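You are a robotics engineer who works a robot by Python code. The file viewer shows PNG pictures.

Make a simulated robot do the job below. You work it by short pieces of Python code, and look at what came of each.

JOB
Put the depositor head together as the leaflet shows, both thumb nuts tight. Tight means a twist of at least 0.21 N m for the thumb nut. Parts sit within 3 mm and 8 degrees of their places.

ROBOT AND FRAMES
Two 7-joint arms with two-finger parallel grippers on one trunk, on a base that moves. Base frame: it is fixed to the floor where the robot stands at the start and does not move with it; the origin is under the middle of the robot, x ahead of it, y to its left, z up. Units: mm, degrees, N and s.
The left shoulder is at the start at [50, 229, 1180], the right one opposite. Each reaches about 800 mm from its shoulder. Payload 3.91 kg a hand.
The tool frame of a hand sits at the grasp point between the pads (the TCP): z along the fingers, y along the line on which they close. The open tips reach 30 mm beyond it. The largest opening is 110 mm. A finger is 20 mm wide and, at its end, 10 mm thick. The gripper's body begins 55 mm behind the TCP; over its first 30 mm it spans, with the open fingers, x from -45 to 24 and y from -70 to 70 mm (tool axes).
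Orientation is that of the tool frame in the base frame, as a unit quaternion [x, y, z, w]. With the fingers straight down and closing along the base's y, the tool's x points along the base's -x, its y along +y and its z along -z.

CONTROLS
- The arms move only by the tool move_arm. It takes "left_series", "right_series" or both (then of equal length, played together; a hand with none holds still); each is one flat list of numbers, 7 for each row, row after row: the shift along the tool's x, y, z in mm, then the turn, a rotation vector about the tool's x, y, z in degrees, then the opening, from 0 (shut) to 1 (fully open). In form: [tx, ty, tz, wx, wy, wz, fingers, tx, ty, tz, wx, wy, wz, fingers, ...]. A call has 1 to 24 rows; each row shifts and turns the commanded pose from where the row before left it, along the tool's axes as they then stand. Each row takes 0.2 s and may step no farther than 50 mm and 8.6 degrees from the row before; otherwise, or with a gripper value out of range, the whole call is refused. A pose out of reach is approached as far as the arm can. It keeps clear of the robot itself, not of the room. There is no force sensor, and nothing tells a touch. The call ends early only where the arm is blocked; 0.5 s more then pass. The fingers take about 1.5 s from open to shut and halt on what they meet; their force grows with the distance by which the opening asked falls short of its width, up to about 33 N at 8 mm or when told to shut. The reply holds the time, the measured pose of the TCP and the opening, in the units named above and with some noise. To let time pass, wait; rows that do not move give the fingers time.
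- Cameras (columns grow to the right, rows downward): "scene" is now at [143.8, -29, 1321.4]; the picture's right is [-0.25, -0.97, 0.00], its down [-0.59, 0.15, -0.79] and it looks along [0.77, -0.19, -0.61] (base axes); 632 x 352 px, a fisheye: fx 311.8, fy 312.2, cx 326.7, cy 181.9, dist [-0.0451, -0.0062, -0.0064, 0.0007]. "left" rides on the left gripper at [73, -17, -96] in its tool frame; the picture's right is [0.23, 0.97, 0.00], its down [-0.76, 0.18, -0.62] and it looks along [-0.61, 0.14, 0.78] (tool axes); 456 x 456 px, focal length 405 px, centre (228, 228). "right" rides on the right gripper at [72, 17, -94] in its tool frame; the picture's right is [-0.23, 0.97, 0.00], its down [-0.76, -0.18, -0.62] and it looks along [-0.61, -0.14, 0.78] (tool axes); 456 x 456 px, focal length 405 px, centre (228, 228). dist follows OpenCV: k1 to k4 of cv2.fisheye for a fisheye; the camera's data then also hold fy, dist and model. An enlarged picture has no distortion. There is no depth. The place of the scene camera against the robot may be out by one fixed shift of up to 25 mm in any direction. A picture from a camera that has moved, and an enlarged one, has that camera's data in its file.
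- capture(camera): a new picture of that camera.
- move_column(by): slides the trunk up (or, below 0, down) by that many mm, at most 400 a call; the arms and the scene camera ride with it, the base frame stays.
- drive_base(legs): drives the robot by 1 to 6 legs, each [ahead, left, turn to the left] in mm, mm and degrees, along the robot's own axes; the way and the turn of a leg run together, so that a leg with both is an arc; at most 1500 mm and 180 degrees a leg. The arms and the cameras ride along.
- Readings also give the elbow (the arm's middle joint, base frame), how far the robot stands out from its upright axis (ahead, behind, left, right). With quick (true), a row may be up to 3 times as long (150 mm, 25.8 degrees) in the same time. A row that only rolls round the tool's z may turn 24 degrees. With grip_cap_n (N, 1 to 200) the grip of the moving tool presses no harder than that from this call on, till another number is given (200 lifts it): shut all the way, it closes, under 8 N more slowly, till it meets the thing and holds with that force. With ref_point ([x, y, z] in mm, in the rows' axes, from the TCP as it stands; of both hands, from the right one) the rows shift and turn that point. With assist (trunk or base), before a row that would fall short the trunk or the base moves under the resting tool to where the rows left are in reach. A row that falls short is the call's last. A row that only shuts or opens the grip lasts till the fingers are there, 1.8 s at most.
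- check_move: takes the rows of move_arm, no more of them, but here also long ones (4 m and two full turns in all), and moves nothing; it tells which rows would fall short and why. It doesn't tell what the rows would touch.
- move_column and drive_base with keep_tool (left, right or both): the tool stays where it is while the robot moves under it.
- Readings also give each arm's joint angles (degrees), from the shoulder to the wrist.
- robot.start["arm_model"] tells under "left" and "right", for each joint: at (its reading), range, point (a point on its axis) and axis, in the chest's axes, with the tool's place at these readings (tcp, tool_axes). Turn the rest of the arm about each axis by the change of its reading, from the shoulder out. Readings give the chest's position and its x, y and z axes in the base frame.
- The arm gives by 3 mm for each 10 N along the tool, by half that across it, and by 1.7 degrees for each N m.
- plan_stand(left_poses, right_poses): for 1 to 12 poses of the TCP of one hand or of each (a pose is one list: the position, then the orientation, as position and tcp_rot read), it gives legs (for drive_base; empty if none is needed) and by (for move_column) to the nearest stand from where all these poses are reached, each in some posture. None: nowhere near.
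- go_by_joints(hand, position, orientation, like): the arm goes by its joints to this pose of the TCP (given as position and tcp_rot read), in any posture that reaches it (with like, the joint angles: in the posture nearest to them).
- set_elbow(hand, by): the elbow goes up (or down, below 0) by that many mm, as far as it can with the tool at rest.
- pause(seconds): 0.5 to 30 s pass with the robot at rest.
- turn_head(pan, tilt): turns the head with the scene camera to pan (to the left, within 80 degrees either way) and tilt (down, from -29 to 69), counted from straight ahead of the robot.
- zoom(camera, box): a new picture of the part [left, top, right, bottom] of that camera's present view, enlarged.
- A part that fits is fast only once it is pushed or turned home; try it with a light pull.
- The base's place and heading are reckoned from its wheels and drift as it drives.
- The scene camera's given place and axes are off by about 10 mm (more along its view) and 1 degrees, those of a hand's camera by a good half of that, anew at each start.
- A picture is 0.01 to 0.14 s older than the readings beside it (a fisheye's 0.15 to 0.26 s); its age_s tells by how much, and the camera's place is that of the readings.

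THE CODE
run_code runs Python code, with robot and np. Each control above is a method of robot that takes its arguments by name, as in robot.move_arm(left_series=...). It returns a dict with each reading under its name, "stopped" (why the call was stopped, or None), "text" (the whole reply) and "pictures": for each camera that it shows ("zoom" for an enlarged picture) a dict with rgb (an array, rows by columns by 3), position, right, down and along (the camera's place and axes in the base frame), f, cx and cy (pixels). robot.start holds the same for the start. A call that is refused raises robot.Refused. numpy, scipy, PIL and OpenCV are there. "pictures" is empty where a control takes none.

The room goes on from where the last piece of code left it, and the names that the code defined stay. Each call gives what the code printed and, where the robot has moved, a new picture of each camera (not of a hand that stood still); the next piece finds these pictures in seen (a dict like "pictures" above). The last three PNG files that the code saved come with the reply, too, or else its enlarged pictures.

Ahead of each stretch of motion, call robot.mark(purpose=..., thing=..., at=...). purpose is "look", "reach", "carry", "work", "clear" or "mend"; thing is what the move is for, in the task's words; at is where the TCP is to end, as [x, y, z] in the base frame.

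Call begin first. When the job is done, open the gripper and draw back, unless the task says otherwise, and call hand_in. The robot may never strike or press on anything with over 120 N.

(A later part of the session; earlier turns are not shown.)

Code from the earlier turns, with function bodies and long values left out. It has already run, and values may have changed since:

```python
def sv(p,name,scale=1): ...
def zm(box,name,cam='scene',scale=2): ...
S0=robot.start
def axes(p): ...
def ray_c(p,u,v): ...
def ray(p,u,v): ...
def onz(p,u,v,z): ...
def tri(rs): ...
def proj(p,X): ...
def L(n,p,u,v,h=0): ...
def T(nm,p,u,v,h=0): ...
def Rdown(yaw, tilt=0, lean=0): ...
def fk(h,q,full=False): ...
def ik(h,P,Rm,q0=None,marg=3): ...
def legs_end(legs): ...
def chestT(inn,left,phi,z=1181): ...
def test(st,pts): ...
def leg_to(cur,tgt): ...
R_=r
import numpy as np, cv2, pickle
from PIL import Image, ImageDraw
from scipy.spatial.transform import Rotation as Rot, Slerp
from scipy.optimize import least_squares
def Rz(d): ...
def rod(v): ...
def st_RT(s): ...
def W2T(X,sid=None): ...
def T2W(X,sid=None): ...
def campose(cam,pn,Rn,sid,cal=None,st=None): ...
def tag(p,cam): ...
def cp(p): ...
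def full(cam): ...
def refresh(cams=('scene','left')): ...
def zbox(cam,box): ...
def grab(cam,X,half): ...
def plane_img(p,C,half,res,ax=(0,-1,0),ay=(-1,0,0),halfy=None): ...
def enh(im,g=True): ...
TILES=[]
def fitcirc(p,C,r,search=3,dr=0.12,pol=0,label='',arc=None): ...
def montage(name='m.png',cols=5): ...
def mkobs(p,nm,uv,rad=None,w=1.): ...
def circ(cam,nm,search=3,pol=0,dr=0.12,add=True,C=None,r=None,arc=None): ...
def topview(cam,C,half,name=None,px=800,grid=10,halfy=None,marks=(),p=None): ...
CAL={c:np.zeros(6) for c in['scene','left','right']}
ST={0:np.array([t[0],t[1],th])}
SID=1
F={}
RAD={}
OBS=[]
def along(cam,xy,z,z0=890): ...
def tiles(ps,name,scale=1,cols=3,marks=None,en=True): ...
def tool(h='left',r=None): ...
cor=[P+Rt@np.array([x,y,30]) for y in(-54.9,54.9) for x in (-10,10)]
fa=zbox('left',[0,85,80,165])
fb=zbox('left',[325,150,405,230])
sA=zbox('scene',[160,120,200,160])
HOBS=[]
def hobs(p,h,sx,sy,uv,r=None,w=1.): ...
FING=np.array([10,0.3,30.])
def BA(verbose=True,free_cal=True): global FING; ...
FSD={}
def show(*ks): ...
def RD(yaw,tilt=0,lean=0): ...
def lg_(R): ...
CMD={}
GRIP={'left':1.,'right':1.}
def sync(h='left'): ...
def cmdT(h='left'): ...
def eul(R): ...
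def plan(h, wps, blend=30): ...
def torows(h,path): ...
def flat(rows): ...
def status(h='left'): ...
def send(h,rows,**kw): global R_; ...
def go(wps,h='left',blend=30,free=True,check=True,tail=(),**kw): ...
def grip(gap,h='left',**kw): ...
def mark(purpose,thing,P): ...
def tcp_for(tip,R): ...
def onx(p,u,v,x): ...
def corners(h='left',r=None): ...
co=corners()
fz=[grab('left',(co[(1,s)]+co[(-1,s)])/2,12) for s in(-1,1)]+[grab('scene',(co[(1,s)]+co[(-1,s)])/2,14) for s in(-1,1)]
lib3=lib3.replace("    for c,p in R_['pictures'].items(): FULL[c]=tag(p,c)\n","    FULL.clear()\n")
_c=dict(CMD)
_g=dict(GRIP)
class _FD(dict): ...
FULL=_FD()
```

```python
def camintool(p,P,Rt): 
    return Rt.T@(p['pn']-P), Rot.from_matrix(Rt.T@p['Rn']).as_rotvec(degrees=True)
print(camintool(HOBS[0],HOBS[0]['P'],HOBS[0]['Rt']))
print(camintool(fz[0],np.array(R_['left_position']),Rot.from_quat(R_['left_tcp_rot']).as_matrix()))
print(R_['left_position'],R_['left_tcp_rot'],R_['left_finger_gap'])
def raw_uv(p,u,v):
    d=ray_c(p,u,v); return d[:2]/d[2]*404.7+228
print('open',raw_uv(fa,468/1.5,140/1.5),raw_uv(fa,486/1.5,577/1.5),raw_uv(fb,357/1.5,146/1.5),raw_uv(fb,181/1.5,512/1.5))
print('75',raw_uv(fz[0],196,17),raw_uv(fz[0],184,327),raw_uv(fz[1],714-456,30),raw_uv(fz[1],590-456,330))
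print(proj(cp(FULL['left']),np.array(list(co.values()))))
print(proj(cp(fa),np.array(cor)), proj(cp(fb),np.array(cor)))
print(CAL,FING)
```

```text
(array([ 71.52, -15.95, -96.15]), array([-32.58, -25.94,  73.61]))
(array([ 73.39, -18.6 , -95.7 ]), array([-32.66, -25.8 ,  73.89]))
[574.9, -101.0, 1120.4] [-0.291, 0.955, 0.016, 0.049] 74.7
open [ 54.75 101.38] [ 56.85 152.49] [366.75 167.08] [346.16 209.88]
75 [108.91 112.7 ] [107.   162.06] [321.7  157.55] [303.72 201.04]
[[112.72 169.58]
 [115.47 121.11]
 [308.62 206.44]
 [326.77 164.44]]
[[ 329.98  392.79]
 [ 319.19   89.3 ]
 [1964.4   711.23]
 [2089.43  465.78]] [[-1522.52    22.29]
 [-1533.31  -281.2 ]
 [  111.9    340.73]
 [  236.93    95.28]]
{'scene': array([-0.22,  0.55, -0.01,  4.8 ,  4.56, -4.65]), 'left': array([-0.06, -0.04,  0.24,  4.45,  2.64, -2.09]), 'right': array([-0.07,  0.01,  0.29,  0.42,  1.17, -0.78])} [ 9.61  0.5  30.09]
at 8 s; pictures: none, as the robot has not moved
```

```python
pA=HOBS[0]; pB=fz[0]
PA,RA=pA['P'],pA['Rt']; PB,RB=np.array(R_['left_position']),Rot.from_quat(R_['left_tcp_rot']).as_matrix()
Rs,ts=st_RT(ST[1]); PBc=T2W([95,150,1120]); RBc=Rs.T@RD(45,-6)
dcmd=(RA.T@(PBc-PA),RA.T@RBc)
p0=tag(S0['pictures']['left'],'left')
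print('start',camintool(p0,np.array(S0['left_position']),Rot.from_quat(S0['left_tcp_rot']).as_matrix()))
def fkW(r,h='left'):
    P,Rm=fk(h,r[h+'_joint angles']); Rc=np.array(r['chest axes']).T
    return np.array(r['chest position'])+Rc@P,Rc@Rm
print('start fk',camintool(p0,*fkW(S0)))
print('B fk',camintool(pB,*fkW(R_)), 'fk-meas',fkW(R_)[0]-PB)
Mt=np.array([73,-17,-96.]); MR=np.array([[0.23,0.97,0],[-0.76,0.18,-0.62],[-0.61,0.14,0.78]]).T
MR=Rot.from_rotvec([-32.6,-25.9,73.7],degrees=True).as_matrix()
def tool_from_cam(p): 
    R=p['Rn']@MR.T; return p['pn']-R@Mt,R
Pa,Ra=tool_from_cam(pA);Pb,Rb=tool_from_cam(pB)
print('cmd',dcmd[0],np.degrees(lg_(dcmd[1])))
print('meas',RA.T@(PB-PA),np.degrees(lg_(RA.T@RB)))
print('cam',Ra.T@(Pb-Pa),np.degrees(lg_(Ra.T@Rb)))
print('cam-meas A',Pa-PA,'B',Pb-PB)
print(R_['text'])
```

```text
start (array([ 72.26, -16.4 , -95.02]), array([-32.51, -25.93,  73.84]))
start fk (array([ 72.86, -16.56, -94.15]), array([-32.45, -25.77,  73.7 ]))
B fk (array([ 72.51, -17.29, -97.39]), array([-32.58, -25.77,  73.8 ])) fk-meas [ 0.22 -1.41 -1.67]
cmd [-58.01 -12.78 103.  ] [ -3.36  -5.46 -64.86]
meas [-57.25 -12.52 102.6 ] [ -3.43  -5.31 -65.16]
cam [-56.89 -14.53 103.18] [ -3.6   -5.17 -64.96]
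cam-meas A [1.82 0.1  0.16] B [ 0.5  -1.5  -0.38]
time: 7.8
left_position: [574.9, -101.0, 1120.4]
left_tcp_rot: [-0.291, 0.955, 0.016, 0.049]
left_finger_gap: 74.7
left_joint angles: [117.9, 41.7, -96.0, 117.8, -69.4, 96.4, -39.6]
left_elbow: [626.5, 181.5, 1291.1]
right_position: [359.6, -344.6, 1212.8]
right_tcp_rot: [0.27, 0.963, 0.0, 0.0]
right_finger_gap: 110.0
right_joint angles: [108.8, 43.7, -64.6, 118.0, -57.1, 115.2, -94.9]
right_elbow: [187.4, -548.4, 1263.6]
left joints allow a turn about the tool's z of: [130.0, -230.0]
trunk travel left (down, up): [-400.0, 103.0]
robot x, y, heading: [180.0, -43.8, -31.5]
stands out: [427.0, 295.0, 481.0, 498.0]
chest position: [181.0, -40.8, 1178.1]
chest axes: [[0.8528, -0.5223, 0.0], [0.5223, 0.8528, 0.0], [0.0, 0.0, 1.0]]
head pan, tilt: [31.9, 35.9]
at 8 s; pictures: none, as the robot has not moved
```

```python
print('scene cam pn', sA['pn'], fz[2]['pn'])
for i in range(2):
    R_=robot.pause(seconds=0.5); FULL.clear()
    print(R_['time'],R_['left_position'],R_['left_tcp_rot'],R_['left_finger_gap'],R_['chest position'],FULL['left']['pn'],FULL['left']['along'].tolist(),FULL['scene']['pn'])
co=corners()
fz2=[grab('scene',(co[(1,s)]+co[(-1,s)])/2,14) for s in(-1,1)]
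tiles(fz2,'a.png',cols=2,marks=[list(co.values())]*2)
for k in ['nut1','hopA','sp1']: circ('left',k,search=8,pol=1,add=False)
TILES.clear()
```

```text
scene cam pn [ 325.6  -54.3 1325.2] [ 325.8  -54.6 1324.4]
8.3 [575.4, -100.9, 1120.3] [-0.29, 0.956, 0.016, 0.049] 74.7 [181.0, -40.8, 1178.1] [ 517.  -162.7 1207.9] [0.4888, 0.5014, -0.7139] [ 325.9  -54.6 1324.4]
8.8 [575.4, -100.8, 1120.3] [-0.29, 0.956, 0.016, 0.049] 74.7 [181.0, -40.8, 1178.1] [ 517.  -162.6 1207.9] [0.4887, 0.5014, -0.7139] [ 325.9  -54.6 1324.4]
left nut1 [ 58.49 217.21 912.37] d [-2.03 -0.92] r 4.40
left hopA [144.14 229.14 896.82] d [-2.32 -0.54] r 4.95
left sp1 [ 53.96 523.01 896.11] d [-6.17  5.86] r 4.72
at 9 s; pictures: scene, a.png
```

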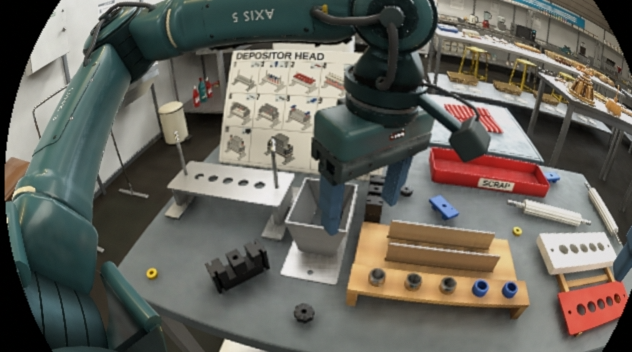

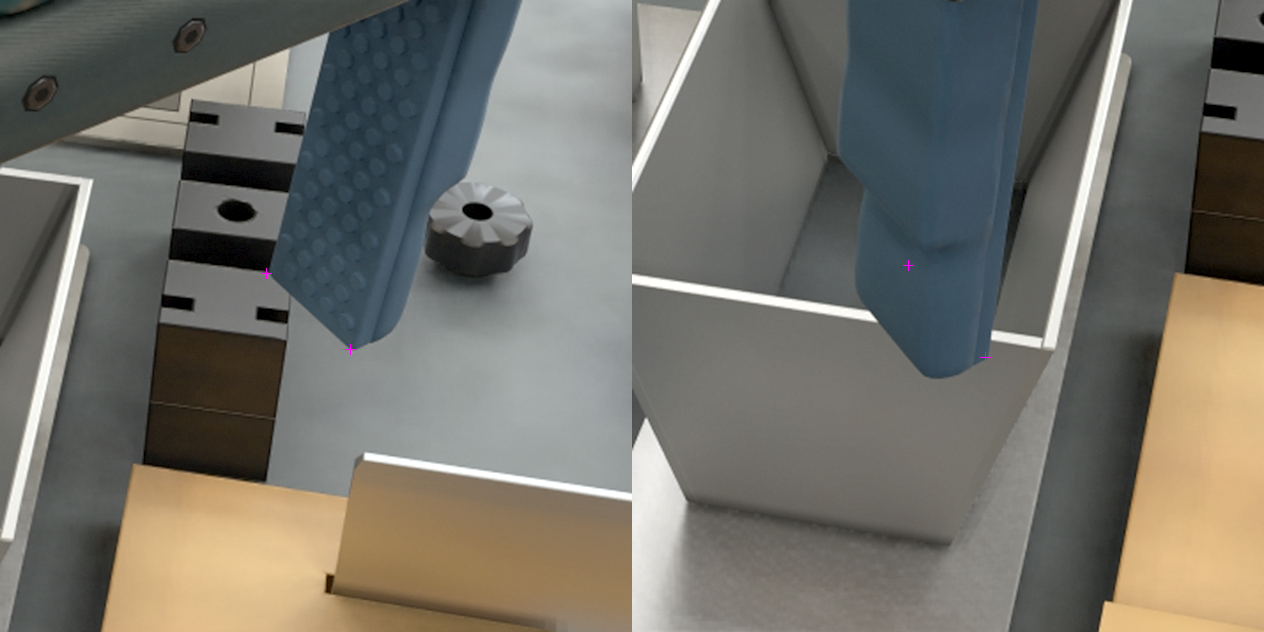

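```python
lib4=r'''
def W_tool(k):
    E=EP[k]; return E['P']+E['dl'][:3], rod(np.radians(E['dl'][3:]))@E['R']
def tool(h='left',r=None,k=None):
    if h!='left' or r is not None:
        r=r or R_; R,t=st_RT(ST[SID]); return R@np.array(r[h+'_position'])+t, R@Rot.from_quat(r[h+'_tcp_rot']).as_matrix()
    k=len(EP)-1 if k is None else k
    R,t=st_RT(ST[EP[k]['sid']]); P,Rt=W_tool(k); return R@P+t,R@Rt
def campose2(cam,k,p=None):
    E=EP[k]; R,t=st_RT(ST[E['sid']])
    if cam=='left':
        P,Rt=W_tool(k); o=P+Rt@(Mt+CAL['left'][3:]); Rc=Rt@MR@rod(np.radians(CAL['left'][:3]))
    elif cam=='scene':
        c=CAL['scene']; o=E['spn']+E['sRn']@c[3:]+E['ds'][:3]; Rc=rod(np.radians(E['ds'][3:]))@E['sRn']@rod(np.radians(c[:3]))
    else: o,Rc=p['pn'],p['Rn']
    return R@o+t,R@Rc
def tag(p,cam):
    p=dict(p); p['cam']=cam; p['sid']=SID; p['k']=len(EP)-1; p['pn']=np.array(p['position'],float); p['Rn']=axes(p); return p
def cp(p):
    q=dict(p); o,R=campose2(p['cam'],p['k'],p); q['position']=o;q['right'],q['down'],q['along']=R.T; return q
def mkobs(p,nm,uv,rad=None,w=1.): return dict(cam=p['cam'],k=p['k'],nm=nm,d=ray_c(p,*uv),w=w,rad=rad)
def hobs(p,sx,sy,uv,w=1.):
    o=mkobs(p,None,uv,w=w); o.update(sx=sx,sy=sy,gap=EP[p['k']]['gap']); HOBS.append(o)
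def new_epoch(r=None):
    r=r or R_
    E=dict(sid=SID,P=np.array(r['left_position'],float),R=Rot.from_quat(r['left_tcp_rot']).as_matrix(),gap=r['left_finger_gap'],cmd=(CMD['left'][0].copy(),CMD['left'][1].copy()),dl=np.zeros(6),ds=np.zeros(6),r={k:v for k,v in r.items() if k not in('pictures','text')})
    EP.append(E); FULL.clear()
    E['lpn'],E['lRn']=FULL['left']['pn'],FULL['left']['Rn']; E['spn'],E['sRn']=FULL['scene']['pn'],FULL['scene']['Rn']
    Rc=E['lRn']@MR.T; E['dl']=np.r_[(E['lpn']-Rc@(Mt+MN[:3])-E['P']),np.degrees(lg_(Rc@E['R'].T))]*0.4
def RV(v): return Rot.from_rotvec(np.radians(v)).as_matrix()
SIG=dict(tcp=[.7,.12],lcam=[.9,.12],scam=[.8,.12])
def BA(eps=None,cal=True,feats=None,stands=None,verbose=True,extra=None):
    global FING,MN
    eps=list(range(len(EP))) if eps is None else list(eps); ei={k:i for i,k in enumerate(eps)}
    O_=[o for o in OBS if o['k'] in ei and o['cam']!='right']; H_=[o for o in HOBS if o['k'] in ei] if cal else []
    names=sorted({o['nm'] for o in O_}); ni={k:i for i,k in enumerate(names)}
    sids=sorted({EP[k]['sid'] for k in eps}); si={k:i for i,k in enumerate(sids)}
    A=lambda key:np.array([EP[k][key] for k in eps])
    P_,Rr,lpn,lRn,spn,sRn=[A(x) for x in('P','R','lpn','lRn','spn','sRn')]; es=np.array([si[EP[k]['sid']] for k in eps])
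    X=dict(cl=CAL['left'].copy(),cs=CAL['scene'].copy(),fg=FING.copy(),mn=MN.copy(),st=np.array([ST[k] for k in sids]),dl=A('dl'),ds=A('ds'),f=np.array([F[k] for k in names]))
    fr={k:np.zeros(v.shape,bool) for k,v in X.items()}
    for k in('cl','cs','fg','mn'): fr[k][:]=cal
    fr['dl'][:]=True
    for o in O_+H_:
        if o['cam']=='scene': fr['ds'][ei[o['k']]]=True
    for s in sids: fr['st'][si[s]]=(s!=1) and (stands is None or s in stands)
    for k in names: fr['f'][ni[k]]=feats is None or k in feats
    X0={k:v.copy() for k,v in X.items()}
    AO=O_+H_; oe=np.array([ei[o['k']] for o in AO]); ol=np.array([o['cam']=='left' for o in AO]); d=np.array([o['d'] for o in AO]); w=np.array([o['w'] for o in AO])
    on=np.array([ni[o['nm']] for o in O_]); it=np.array([o['nm'][0]=='@' for o in O_]+[True]*len(H_)); hs=np.array([[o['sx'],o['sy'],o['gap']] for o in H_]).reshape(-1,3)
    s0=np.r_[np.full(len(O_),.08),np.full(len(H_),.3)]
    fsd=np.array([FPR.get(k,[40,40,12]) for k in names],float)
    def un(x):
        Y={};i=0
        for k in X:
            v=X0[k].copy(); m=fr[k].sum(); v[fr[k]]=x[i:i+m]; i+=m; Y[k]=v
        return Y
    def res(x,mm=False):
        Y=un(x); Rs=Rot.from_euler('z',Y['st'][:,2:3],degrees=True).as_matrix()[es]; ts=np.c_[Y['st'][:,:2],np.zeros(len(sids))][es]
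        Pt=P_+Y['dl'][:,:3]; Rt=RV(Y['dl'][:,3:])@Rr
        lo=Pt+Rt@(Mt+Y['cl'][3:]); lR=Rt@(MR@RV(Y['cl'][:3]))
        so=spn+sRn@Y['cs'][3:]+Y['ds'][:,:3]; sR=RV(Y['ds'][:,3:])@sRn@RV(Y['cs'][:3])
        fg=Y['fg']; Z=np.r_[Y['f'][on],np.c_[hs[:,0]*fg[0],hs[:,1]*(hs[:,2]/2+fg[1]),np.full(len(hs),fg[2])]]
        Xw=np.where(it[:,None],Pt[oe]+np.einsum('nij,nj->ni',Rt[oe],Z),np.einsum('nji,nj->ni',Rs[oe],Z-ts[oe]))
        o=np.where(ol[:,None],lo[oe],so[oe]); Rc=np.where(ol[:,None,None],lR[oe],sR[oe])
        Xc=np.einsum('nji,nj->ni',Rc,Xw-o); D=np.linalg.norm(Xc,axis=1); r1=Xc-d*D[:,None]
        if mm: return r1
        e1=(Pt+Rt@(Mt+Y['mn'][:3])-lpn)/SIG['lcam'][0]; e2=Rot.from_matrix(Rt@(MR@RV(Y['mn'][3:]))@lRn.transpose(0,2,1)).as_rotvec(degrees=True)/SIG['lcam'][1]
        z=(r1*(w/np.hypot(s0,D*2.5e-4))[:,None]); z=z/(1+(z**2).sum(1,keepdims=True)/9)**.25
        out=[z.ravel(),e1.ravel(),e2.ravel(),(Y['dl']/np.repeat(SIG['tcp'],3)).ravel(),(Y['ds']/np.repeat(SIG['scam'],3)).ravel(),
             Y['cl']/[.7,.7,.7,5,5,5],Y['cs']/[1,1,1,20,20,20],(fg-[10,.3,30])/.5,Y['mn']/[.5,.5,.5,.3,.3,.3],((Y['st']-X0['st'])/[30,30,2]).ravel(),((Y['f']-X0['f'])/fsd).ravel()]
        if extra: out.append(np.array(extra({k:Y['f'][i] for k,i in ni.items()})).ravel())
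        return np.concatenate(out)
    x0=np.concatenate([X[k][fr[k]] for k in X])
    s_=least_squares(res,x0,x_scale='jac',max_nfev=30)
    Y=un(s_.x); sdv=np.sqrt(np.diag(np.linalg.inv(s_.jac.T@s_.jac))); X0b=X0; X0={k:np.zeros(v.shape) for k,v in X.items()}; sd=un(sdv); X0=X0b
    CAL['left'],CAL['scene'],FING,MN=Y['cl'],Y['cs'],Y['fg'],Y['mn']
    for s in sids: ST[s]=Y['st'][si[s]].copy()
    for k in eps: EP[k]['dl']=Y['dl'][ei[k]].copy(); EP[k]['ds']=Y['ds'][ei[k]].copy()
    for k in names:
        F[k]=Y['f'][ni[k]].copy()
        if fr['f'][ni[k]].all(): FSD[k]=sd['f'][ni[k]]
    n1=np.linalg.norm(res(s_.x,True),axis=1)
    print('rms %.2f'%np.sqrt((n1**2).mean()),'worst',[(AO[i]['k'],AO[i]['cam'][0],AO[i]['nm'],round(float(n1[i]),2)) for i in np.argsort(-n1)[:4]])
    if verbose and cal: print('left',CAL['left'],sd['cl'],'\nscene',CAL['scene'],sd['cs'],'\nfing',FING,'mn',MN)
    P,Rt=tool(k=eps[-1]); print('tool',P.round(2),eul(Rt).round(2),'sd',sd['dl'][-1],'dl',Y['dl'][-1],'stand',ST[EP[eps[-1]]['sid']])
def send(h,rows,settle=True,**kw):
    global R_
    for i in range(0,len(rows),24):
        ch=rows[i:i+24]; R_=robot.move_arm(**{h+'_series':flat(ch)},**kw)
        P,R=CMD[h]
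        for r in ch: P=P+R@np.array(r[:3]); R=R@rod(np.radians(r[3:6]))
        CMD[h]=(P,R); GRIP[h]=ch[-1][6]
        extra=[l for l in R_['text'].split('\n') if l.split(':')[0] not in R_]
        if extra: print(extra)
        if R_['stopped']: print('STOPPED',R_['stopped']); break
    st=R_['stopped']
    if settle: R_=robot.pause(seconds=0.5); R_['stopped']=st
    new_epoch()
def rebase():
    # take the best estimate of the true pose as the commanded pose (free air only)
    CMD['left']=W_tool(len(EP)-1)
def go(wps,h='left',blend=30,check=True,tail=(),**kw):
    path=plan(h,wps,blend); rows=torows(h,path)+[[0]*6+[g/110.] for g in tail]
    if check:
        c=robot.check_move(**{h+'_series':flat(rows[:24])})
        if 'every row is in reach' not in c['text']: print('CHECK',c['text']); raise RuntimeError('reach')
    send(h,rows,**kw)
    err=tool(h)[0]-cmdT(h)[0]; ea=np.degrees(lg_(tool(h)[1]@cmdT(h)[1].T))
    print('ep',len(EP)-1,len(rows),'rows; meas-cmd',err.round(2),ea.round(2)); status(h)
def corners(k=None):
    k=len(EP)-1 if k is None else k
    P,Rt=tool(k=k); g=EP[k]['gap']/2+FING[1]
    return {(sx,sy):P+Rt@np.array([sx*FING[0],sy*g,FING[2]]) for sy in(-1,1) for sx in(-1,1)}
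def posT(nm):
    if nm[0]=='@':
        P,Rt=tool(); return P+Rt@F[nm]
    return F[nm]
def circ(cam,nm,search=3,pol=1,dr=0.1,add=True,C=None,r=None,arc=None,w=1.):
    C=posT(nm) if C is None else np.array(C,float); r=RAD[nm] if r is None else r
    p=grab(cam,C,r*1.3+search+3)
    if p is None: print(nm,'not in view of',cam); return
    Cn,rr,uv=fitcirc(p,C,r,search,dr,pol,'%d %s:%s'%(len(OBS),cam[0],nm),arc)
    if add: OBS.append(mkobs(p,nm,uv,rr/np.linalg.norm(Cn-cp(p)['position']),w))
    print(cam,nm,Cn.round(2),'d',(Cn-C)[:2].round(2),'r %.2f'%rr)
    return Cn
def drop(*idx):
    for i in idx: OBS[i]['k']=-1
'''
open('lib4.py','w').write(lib4)
oldO,oldH=list(OBS),list(HOBS)
exec(lib4)
MN=np.zeros(6); FPR={}
sc0=[o for o in oldO if o['cam']=='scene'][0]
EP=[dict(sid=1,P=pA['P'],R=pA['Rt'],gap=109.8,cmd=(pA['P'],pA['Rt']),dl=np.zeros(6),ds=np.zeros(6),lpn=pA['pn'],lRn=pA['Rn'],spn=sc0['pn'],sRn=sc0['Rn'])]
CMD['left']=(PBc,RBc)
new_epoch()
OBS=[dict(cam=o['cam'],k=0,nm=o['nm'],d=o['d'],w=1.,rad=o['rad']) for o in oldO[:28]]
HOBS=[dict(cam=o['cam'],k=0,nm=None,d=o['d'],w=1.,sx=o['sx'],sy=o['sy'],gap=109.8) for o in oldH]
CAL['left']=np.r_[CAL['left'][:3],MR@CAL['left'][3:]]
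for k in ['nut1','hopA','sp1']: circ('left',k,search=9)
for k in ['nut1','hopA','blk1','h5','noz5','h1','sp1','blk2']: circ('scene',k,search=3)
for p in fz[:2]+fz2: p['k']=1
hobs(fz[0],1,-1,(196,17));hobs(fz[0],-1,-1,(184,327));hobs(fz[1],1,1,(714-456,30));hobs(fz[1],-1,1,(590-456,330))
hobs(fz2[0],-1,-1,(270,274));hobs(fz2[0],1,-1,(353,349));hobs(fz2[1],1,1,(989-632,357))
BA(); show(); print(EP[0]['dl'],EP[0]['ds'],EP[1]['ds']); montage(cols=6)
```

```text
left nut1 [ 58.4  217.99 912.37] d [-2.12 -0.14] r 4.40
left hopA [144.16 229.97 896.82] d [-2.31  0.29] r 4.95
left sp1 [ 53.86 523.58 896.11] d [-6.27  6.43] r 4.71
scene nut1 [ 60.55 217.93 912.37] d [ 0.03 -0.19] r 4.32
scene hopA [146.68 229.33 896.82] d [ 0.22 -0.34] r 4.86
scene blk1 [111.83 344.11 944.46] d [ 0.25 -0.27] r 4.71
scene h5 [298.73 370.7  948.89] d [ 0.51 -0.12] r 11.54
scene noz5 [ 123.12 -111.03  943.87] d [ 0.1  -0.59] r 9.20
scene h1 [300.1  520.96 948.49] d [0.48 0.1 ] r 11.59
scene sp1 [ 60.35 517.16 896.11] d [0.22 0.01] r 4.62
scene blk2 [349.17 137.9  939.02] d [ 0.59 -0.36] r 4.75
rms 0.12 worst [(0, 's', None, 0.47), (0, 'l', None, 0.37), (0, 's', None, 0.35), (0, 's', None, 0.23)]
left [ 0.27 -0.26  0.18 -1.71  6.34 -4.11] [0.16 0.17 0.1  0.58 0.51 0.95] 
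scene [-0.33  0.54 -0.03  4.94  3.9  -3.73] [0.2  0.18 0.14 1.14 1.29 1.7 ] 
fing [ 9.61  0.48 30.13] mn [-0.09 -0.07 -0.   -0.    0.04  0.01]
tool [  95.15  150.44 1120.19] [45.13 -5.87 -0.21] sd [0.5  0.47 0.5  0.1  0.09 0.09] dl [ 0.24 -0.42 -0.11  0.05  0.07 -0.02] stand [-489.14  135.79   11.41]
blk1 [109.59 342.34 947.22] [0.87 1.13 1.7 ]
blk2 [339.76 138.18 945.25] [2.37 1.07 2.5 ]
cap1 [346.69 -11.73 917.38] [2.6  1.7  2.74]
gasA [  87.27 -266.15  908.81] [ 7.02 11.28 11.34]
h1 [298.96 520.06 948.35] [13.47 11.08 10.83]
h2 [298.6  482.48 948.45] [13.53 10.03 10.91]
h3 [298.24 445.04 948.58] [13.61  9.   10.98]
h4 [297.97 407.62 948.69] [13.67  7.95 11.04]
h5 [297.49 370.14 948.96] [13.7   6.88 11.07]
hopA [143.02 228.34 901.52] [0.83 0.79 1.9 ]
noz1 [116.55 119.19 959.2 ] [0.78 0.71 1.52]
noz2 [115.36  64.32 959.15] [0.85 0.9  1.56]
noz3 [125.06   4.21 944.88] [ 8.92  4.31 11.64]
noz4 [123.77 -52.73 944.97] [ 8.84  6.02 11.57]
noz5 [ 123.32 -110.52  943.89] [ 8.75  7.72 11.49]
nut1 [ 58.52 217.17 916.2 ] [0.68 0.68 1.57]
nut2 [408.22  68.74 904.31] [15.24  2.35 11.1 ]
sp1 [ 54.51 507.15 906.72] [1.17 2.31 2.38]
sp2 [ 316.07 -195.3   896.96] [12.58  8.94 11.1 ]
whA [ 233.85 -251.96  925.19] [11.13 11.07 11.07]
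[ 0.59 -0.11 -0.07 -0.05  0.02  0.03] [-0.13 -0.01  0.13 -0.01 -0.01 -0.02] [ 0.12 -0.   -0.13  0.01  0.01  0.01]
at 9 s; pictures: m.png
```

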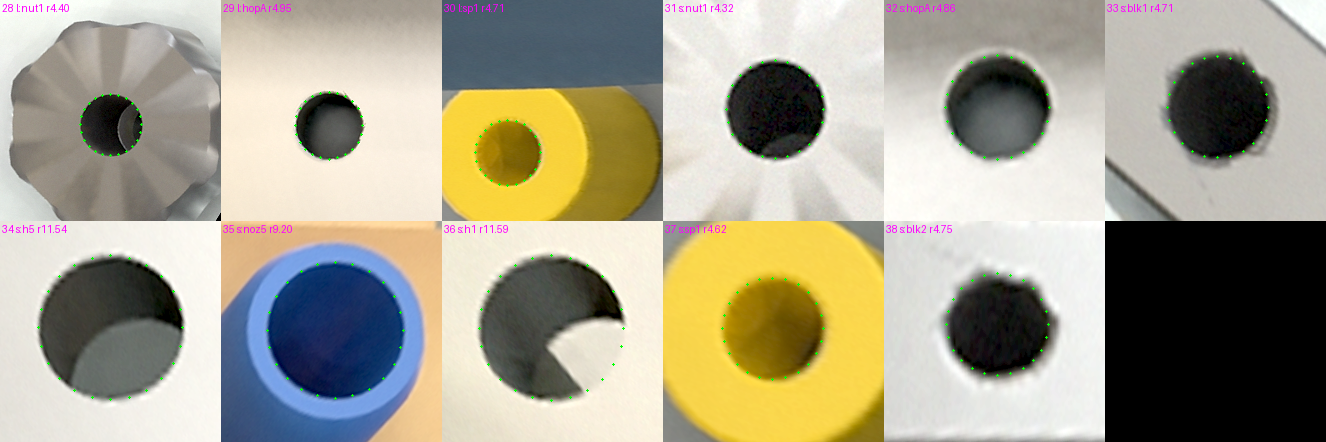

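```python
Rn15=RD(90,-15)
go([(tcp_for(F['noz1']+[0,0,38],Rn15),Rn15,50)])
for k in ['noz1','hopA','blk1','nut1']: circ('left',k,search=4)
for k in ['noz1','hopA','nut1','h5','noz5']: circ('scene',k,search=3)
montage()
```

```text
ep 2 7 rows; meas-cmd [0.71 0.17 1.41] [-0.16 -0.16  0.02]
t 11.4 at [ 117.26  111.59 1027.59] ypr [ 90.06 -14.84   0.16] gap 49.6 q [ 110.   28. -108.  106.  -74.   92.    4.] chest z 1180.4 stopped None
left noz1 [118.06 119.79 959.2 ] d [1.52 0.6 ] r 9.94
left hopA [142.68 229.52 901.52] d [-0.34  1.18] r 4.80
left blk1 [108.85 338.87 947.22] d [-0.74 -3.47] r 4.95
left nut1 [ 57.29 218.84 916.2 ] d [-1.24  1.67] r 4.21
scene noz1 [116.61 119.01 959.2 ] d [ 0.06 -0.19] r 8.93
scene hopA [143.1  228.18 901.52] d [ 0.08 -0.16] r 4.78
scene nut1 [ 58.57 217.05 916.2 ] d [ 0.04 -0.12] r 4.26
scene h5 [297.68 370.06 948.96] d [ 0.2  -0.08] r 11.50
scene noz5 [ 123.23 -110.76  943.89] d [-0.09 -0.24] r 9.19
at 11 s; pictures: scene, left, m.png
```

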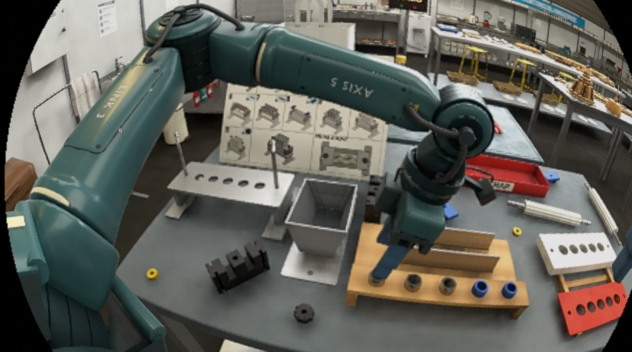

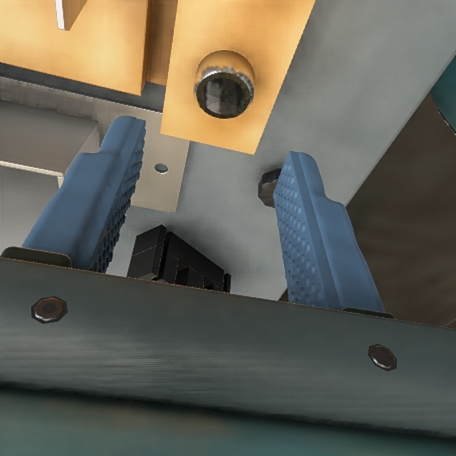

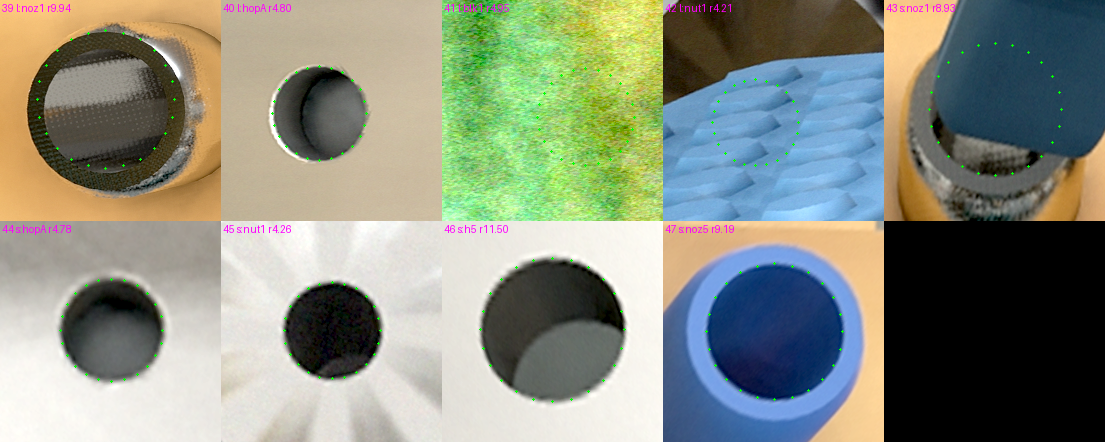

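```python
drop(39,41,42,43)
circ('left','noz1',search=2,pol=0,r=11.3,dr=.05); circ('left','noz1',search=2,pol=0,r=8.9,dr=.04,add=False)
BA(); show('noz1','hopA','nut1')
def overlay(cam,C,half,curves,name=None,scale=1,p=None):
    p=p or grab(cam,C,half); im=Image.fromarray(enh(p['rgb']))
    if scale!=1: im=im.resize((int(im.width*scale),int(im.height*scale)),Image.LANCZOS)
    D=ImageDraw.Draw(im); cols=[(255,0,255),(0,255,0),(0,255,255),(255,255,0),(255,80,0)]
    for i,c in enumerate(curves):
        for u,v in proj(cp(p),np.array(c))*scale: D.ellipse([u-1,v-1,u+1,v+1],fill=cols[i%5])
    if name: im.save(name)
    else: TILES.append(im)
    return p
def ring(C,r,n=36): 
    a=np.linspace(0,2*np.pi,n,endpoint=False); return np.array(C,float)+np.c_[r*np.cos(a),r*np.sin(a),0*a]
def seg(A,B,n=20): return np.linspace(np.array(A,float),np.array(B,float),n)
montage('m.png')
C=F['noz1']
overlay('left',C-[0,0,6],24,[ring(C,11.3),ring(C-[0,0,14],12.7)],scale=1.38)
overlay('scene',F['noz2']-[0,0,20],45,[ring(F['noz2'],11.3),ring(F['noz2']-[0,0,14],12.7)])
montage('a.png')
```

```text
left noz1 [116.45 119.83 959.2 ] d [-0.1   0.64] r 11.42
left noz1 [116.47 119.85 959.2 ] d [-0.08  0.66] r 8.96
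rms 0.11 worst [(0, 's', None, 0.45), (0, 'l', None, 0.36), (0, 's', None, 0.35), (1, 's', None, 0.22)]
left [ 0.25 -0.26  0.17 -1.75  6.35 -4.  ] [0.14 0.15 0.1  0.54 0.43 0.86] 
scene [-0.27  0.51 -0.06  5.09  4.19 -3.22] [0.18 0.17 0.12 1.05 1.22 1.49] 
fing [ 9.6   0.43 30.06] mn [-0.09  0.03  0.    0.02 -0.01  0.05]
tool [ 117.26  111.54 1027.59] [ 90.05 -14.84   0.19] sd [0.44 0.5  0.54 0.09 0.09 0.09] dl [-0.28 -0.02 -0.01 -0.03 -0.01 -0.1 ] stand [-489.14  135.79   11.41]
noz1 [116.51 119.35 959.92] [0.46 0.53 0.96]
hopA [142.64 228.2  902.86] [0.53 0.74 1.25]
nut1 [ 58.49 217.04 917.26] [0.53 0.64 1.05]
at 11 s; pictures: m.png, a.png
```

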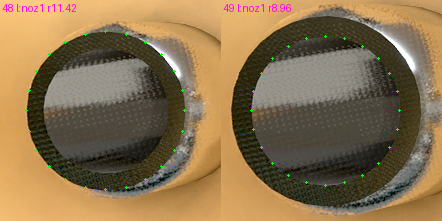

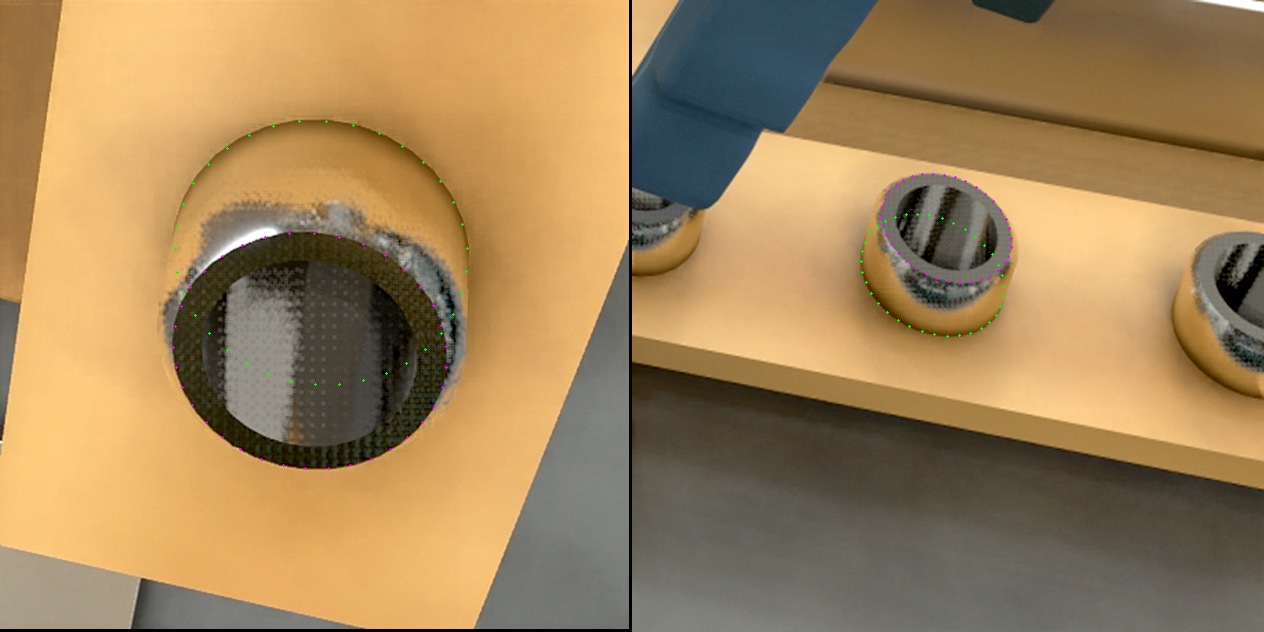

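```python
def aim(P,R):
    # command that should bring the true tool to (P,R), given the present offset between true and commanded pose
    Pt,Rt=tool(); Pc,Rc=cmdT()
    return np.array(P,float)+(Pc-Pt), (Rc@Rt.T)@R
tip=F['noz1']+[0,1.3,-9.3]
P,R=aim(tcp_for(tip,Rn15),Rn15)
go([(P,R,40,25)],tail=[0])
Pt,Rt=tool(); F['@n1']=Rt.T@(F['noz1']-Pt); FPR['@n1']=[.7,.7,.5]; RAD['@n1']=8.95; print(F['@n1'])
circ('left','@n1',search=2,pol=0,dr=.04)
overlay('scene',F['noz1']-[0,0,10],40,[ring(posT('@n1'),11.3),list(corners().values())]); montage('a.png')
```

```text
ep 3 4 rows; meas-cmd [ 1.06 -1.49  1.23] [-0.23 -0.19 -0.17]
t 13.6 at [116.85 111.28 979.41] ypr [ 89.83 -14.92   0.01] gap 24.4 q [ 105.   27. -111.  106.  -79.   88.    5.] chest z 1180.4 stopped None
[-2.78  0.37 20.91]
left @n1 [116.98 118.51 959.92] d [ 0.48 -0.84] r 8.84
at 14 s; pictures: scene, left, a.png
```

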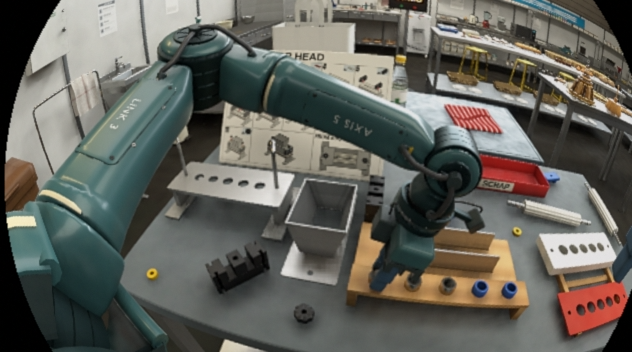

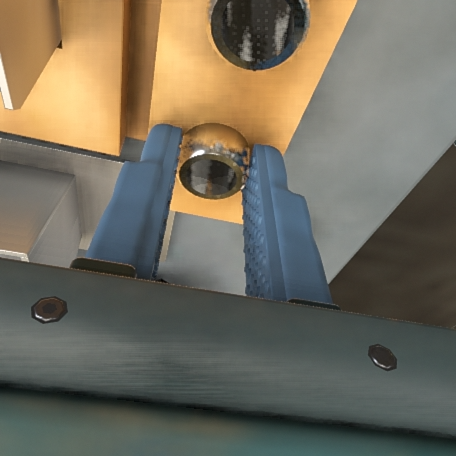

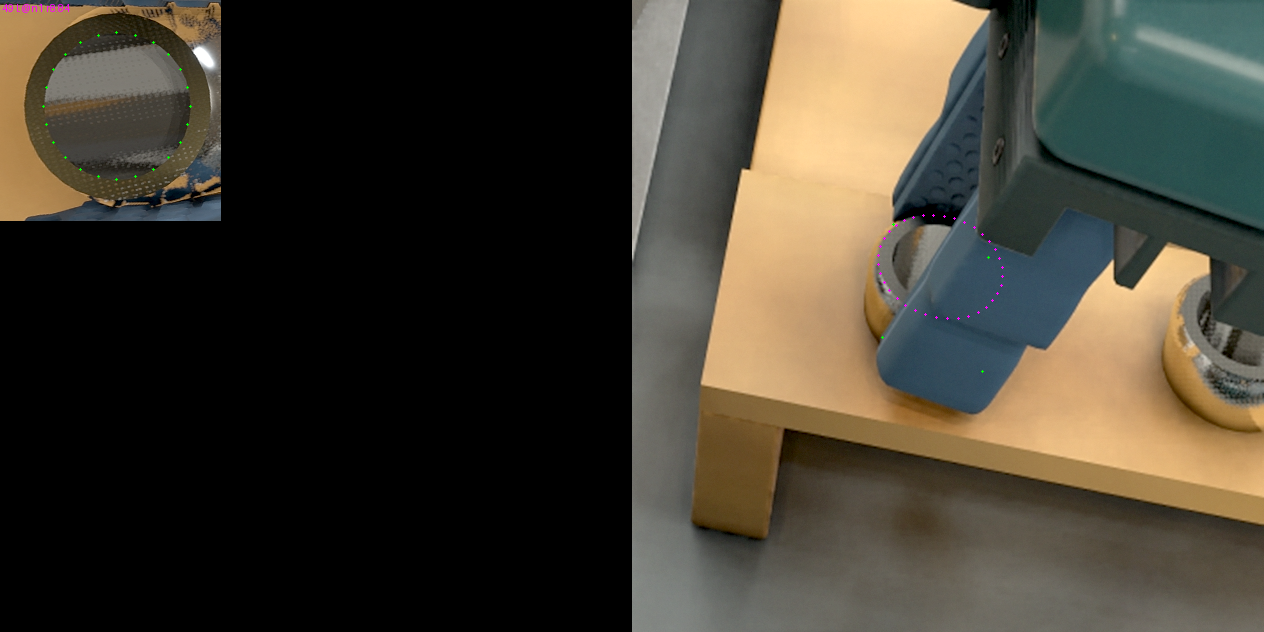

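```python
circ('left','noz2',search=2,pol=0,dr=.05,r=8.95,arc=(100,260))
for k in ['hopA','nut1','h5','noz5']: circ('scene',k,search=2)
def held_to(nm,X,R):   # TCP position that puts the held feature at X
    return np.array(X,float)-R@F[nm]
mark('carry','first steel nozzle',held_to('@n1',F['h1']+[0,0,14],Rn15))
Pc,Rc=cmdT()
go([(Pc+[0,0,75],None,0,35),(held_to('@n1',[225,320,1062],Rn15),None),(held_to('@n1',[268,450,1050],Rn15),None)],blend=35)
montage('m.png')
```

```text
left noz2 [117.11  65.98 960.03] d [1.85 1.32] r 9.11
scene hopA [142.7  228.12 902.86] d [ 0.05 -0.08] r 4.76
scene nut1 [ 58.51 216.98 917.26] d [ 0.02 -0.06] r 4.24
scene h5 [297.96 370.27 949.2 ] d [ 0.12 -0.04] r 11.50
scene noz5 [ 123.84 -110.32  943.96] d [-0.05 -0.15] r 9.19
ep 4 12 rows; meas-cmd [ 1.11 -2.25 -1.9 ] [-0.23 -0.2  -0.04]
t 17.0 at [ 269.48  439.66 1067.58] ypr [ 89.96 -14.92   0.02] gap 24.4 q [ 120.   70. -116.   91.  -92.  102.  -53.] chest z 1181.1 stopped None
at 17 s; pictures: scene, left, m.png
```

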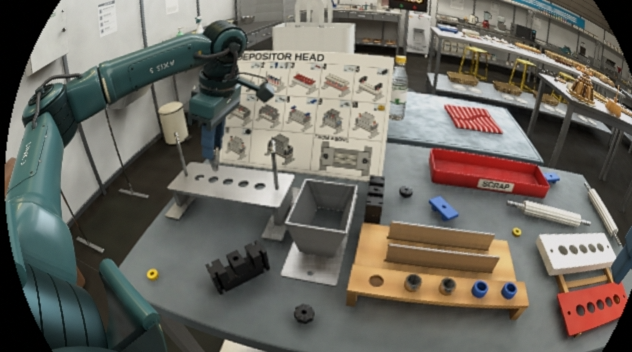

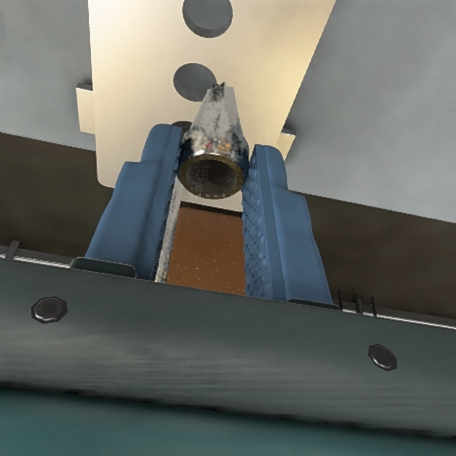

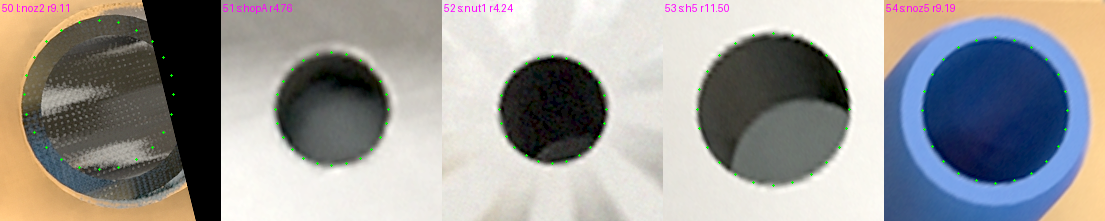

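```python
drop(50)
def oray(o):
    oo,R=campose2(o['cam'],o['k']); return oo,R@o['d']
def rays(nm): return [oray(o) for o in OBS if o['nm']==nm and o['k']>=0 and o['cam']!='right']
pl_=cp(FULL['left'])
for k in['h1','h2','h3']: print(k,tri([rays(k)[0],ray(pl_,194,81)]))
X=tri([rays('h2')[0],ray(pl_,194,81)])[0]
for k in['h1','h2','h3','h4','h5']:
    o,d=rays(k)[0]; F[k]=o+d*(X[2]-o[2])/d[2]; RAD[k]=11.2
circ('left','h2',search=3); circ('left','h3',search=3,arc=(95,265)); circ('left','@n1',search=2,pol=0,dr=.04)
for k in ['hopA','nut1','h5','h4','h3','h2','noz5']: circ('scene',k,search=2)
montage()
overlay('scene',posT('@n1')-[0,0,25],60,[ring(posT('@n1'),11.3),ring(posT('@n1')-[0,0,14],12.8),ring(posT('@n1')-[0,0,52],5),list(corners().values())],'a.png',scale=1.3)
```

```text
h1 (array([278.76, 488.2 , 959.73]), [15.2, 15.2])
h2 (array([281.97, 469.47, 962.18]), [0.7, 0.7])
h3 (array([283.25, 447.69, 968.06]), [14.2, 14.2])
left h2 [281.36 469.85 962.18] d [-0.96 -0.51] r 11.26
left h3 [281.21 433.64 962.18] d [-0.91 -0.71] r 11.27
left @n1 [ 269.6   446.86 1048.09] d [ 0.48 -0.86] r 8.85
scene hopA [142.64 228.05 902.86] d [-0.   -0.15] r 4.76
scene nut1 [ 58.49 216.91 917.26] d [-0.   -0.13] r 4.25
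scene h5 [281.99 362.27 962.18] d [ 0.15 -0.06] r 11.10
scene h4 [282.13 398.28 962.18] d [ 0.13 -0.07] r 11.11
scene h3 [282.29 434.32 962.18] d [ 0.16 -0.04] r 11.13
scene h2 [282.47 470.34 962.18] d [ 0.15 -0.01] r 11.13
scene noz5 [ 123.83 -110.3   943.96] d [-0.07 -0.14] r 9.17
at 17 s; pictures: m.png, a.png
```

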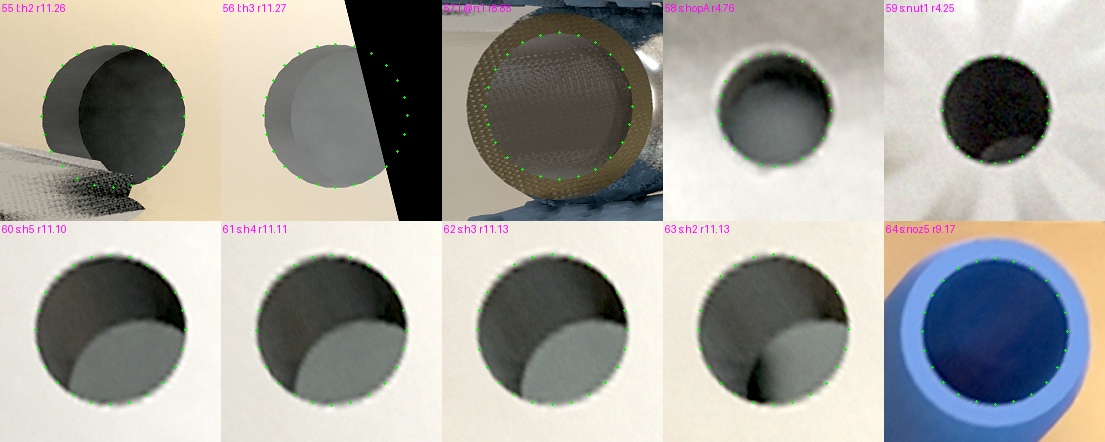

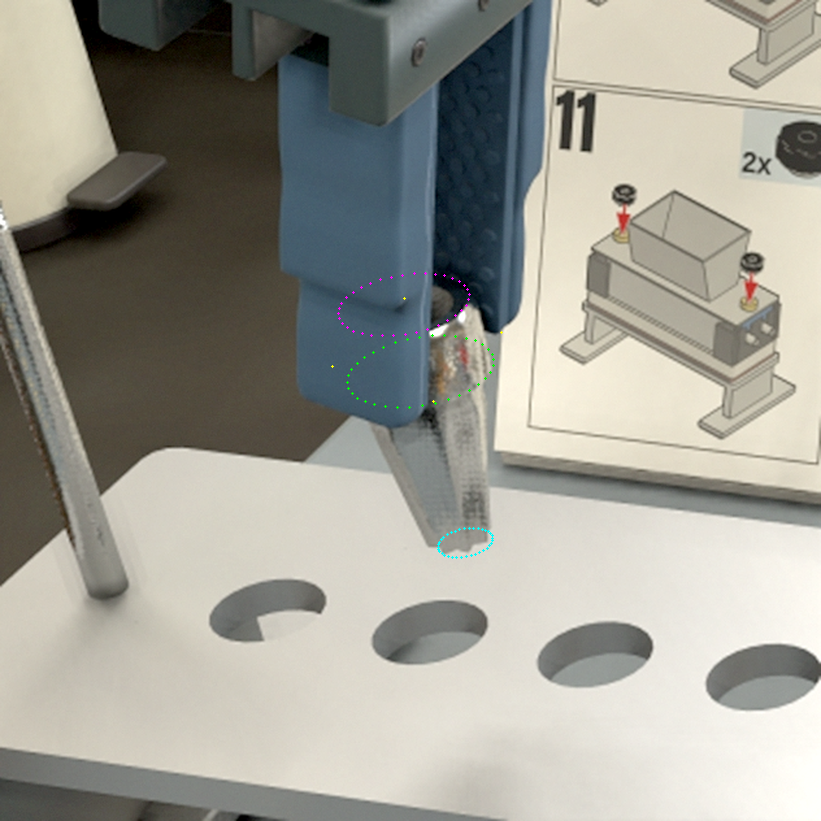

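```python
def rowcon(f):
    out=[]
    if all(k in f for k in['h1','h2','h3','h4','h5']):
        h=[f['h%d'%i] for i in range(1,6)]
        for i in(1,2,3): out+=list((h[i-1]+h[i+1]-2*h[i])/.03)
        out.append((h[0][2]-h[4][2])/.05)
    z=[f[k][2] for k in['noz1','noz2','noz3','noz4','noz5'] if k in f]
    out+=[(a-z[0])/.1 for a in z[1:]]
    return out
# the nozzle was still in the rack when gripped: tie its height in the hand to that
P3,R3=tool(k=3); o,d=rays('@n1')[0]; X=o+d*(F['noz1'][2]-o[2])/d[2]; F['@n1']=R3.T@(X-P3)
BA(extra=rowcon); show('h1','h3','h5','noz1','noz2','noz3','noz4','noz5','@n1','hopA')
for k in range(len(EP)):
    P,Rt=W_tool(k); print(k,'true-cmd',W2T(P)-W2T(EP[k]['cmd'][0]),np.degrees(lg_(Rt@EP[k]['cmd'][1].T)),'dl',EP[k]['dl'],'ds',EP[k]['ds'])
P,R=aim(held_to('@n1',F['h1']+[0,0,62],Rn15),Rn15)
go([(P,R,0,25)])
circ('left','h1',search=2,arc=None); circ('left','h2',search=2); circ('left','@n1',search=2,pol=0,dr=.04)
for k in ['hopA','h5','h3','noz5']: circ('scene',k,search=2)
montage(cols=7)
overlay('scene',posT('@n1')-[0,0,25],60,[ring(posT('@n1'),11.3),ring(posT('@n1')-[0,0,14],12.8),ring(posT('@n1')-[0,0,52],5),list(corners().values())],'a.png',scale=1.3)
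```

```text
rms 0.10 worst [(0, 's', None, 0.43), (0, 'l', None, 0.38), (0, 's', None, 0.37), (0, 's', None, 0.22)]
left [ 0.26 -0.28  0.19 -1.83  6.41 -3.8 ] [0.13 0.12 0.09 0.49 0.35 0.73] 
scene [-0.26  0.53 -0.04  4.95  4.31 -2.88] [0.16 0.13 0.1  0.96 1.15 1.14] 
fing [ 9.59  0.38 30.13] mn [-0.16 -0.13 -0.13  0.03 -0.02  0.08]
tool [ 269.3   439.77 1067.45] [ 89.98 -14.93   0.03] sd [0.56 0.52 0.52 0.09 0.09 0.09] dl [-0.01  0.14  0.05 -0.02  0.04 -0.05] stand [-489.14  135.79   11.41]
h1 [281.34 505.08 963.14] [0.64 0.96 1.17]
h3 [281.   433.29 963.14] [0.6  0.82 1.17]
h5 [280.66 361.5  963.14] [0.64 0.72 1.17]
noz1 [116.51 119.35 959.87] [0.44 0.49 0.85]
noz2 [115.3   64.66 959.88] [0.51 0.58 0.86]
noz3 [114.15   9.89 959.87] [0.6  0.71 0.86]
noz4 [112.97 -44.77 959.87] [0.67 0.86 0.86]
noz5 [111.74 -99.51 959.87] [0.75 1.02 0.86]
@n1 [-1.92 -0.11 20.71] [0.38 0.14 0.47]
hopA [142.68 228.11 902.86] [0.51 0.52 1.1 ]
0 true-cmd [ 0.61 -0.02 -0.21] [-0.06  0.    0.06] dl [ 0.59 -0.14 -0.21 -0.06  0.    0.06] ds [-0.23 -0.1   0.2  -0.01 -0.01 -0.02]
1 true-cmd [0.11 0.5  0.35] [0.12 0.2  0.21] dl [ 0.21 -0.35  0.05  0.07  0.06  0.04] ds [ 0.02 -0.04 -0.08  0.01  0.    0.  ]
2 true-cmd [0.71 0.11 1.37] [-0.18 -0.16  0.01] dl [-0.29 -0.03 -0.05 -0.02 -0.03 -0.09] ds [ 0.06  0.03 -0.05 -0.    0.    0.01]
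3 true-cmd [ 0.93 -1.5   1.18] [-0.26 -0.14 -0.13] dl [ 0.55  0.02  0.26 -0.01  0.03  0.01] ds [ 0.06  0.02 -0.06 -0.    0.    0.01]
4 true-cmd [ 0.93 -2.14 -2.03] [-0.26 -0.16 -0.03] dl [-0.01  0.14  0.05 -0.02  0.04 -0.05] ds [ 0.08  0.08 -0.01 -0.    0.01  0.  ]
ep 5 4 rows; meas-cmd [ 1.56 -0.8  -0.28] [-0.31 -0.26 -0.05]
t 18.6 at [ 281.86  499.21 1046.4 ] ypr [ 90.   -14.91   0.06] gap 24.4 q [ 118.   75. -116.   85.  -96.   99.  -63.] chest z 1181.1 stopped None
left h1 [282.09 506.   963.14] d [0.75 0.91] r 11.23
h2 not in view of left
left @n1 [ 281.98  506.38 1026.88] d [-0.01 -0.01] r 8.84
scene hopA [142.69 228.04 902.86] d [ 0.01 -0.07] r 4.76
scene h5 [280.74 361.5  963.14] d [ 0.08 -0.  ] r 11.06
scene h3 [281.06 433.31 963.14] d [0.06 0.02] r 11.09
scene noz5 [111.77 -99.6  959.87] d [ 0.03 -0.1 ] r 8.78
at 19 s; pictures: scene, left, m.png, a.png
```

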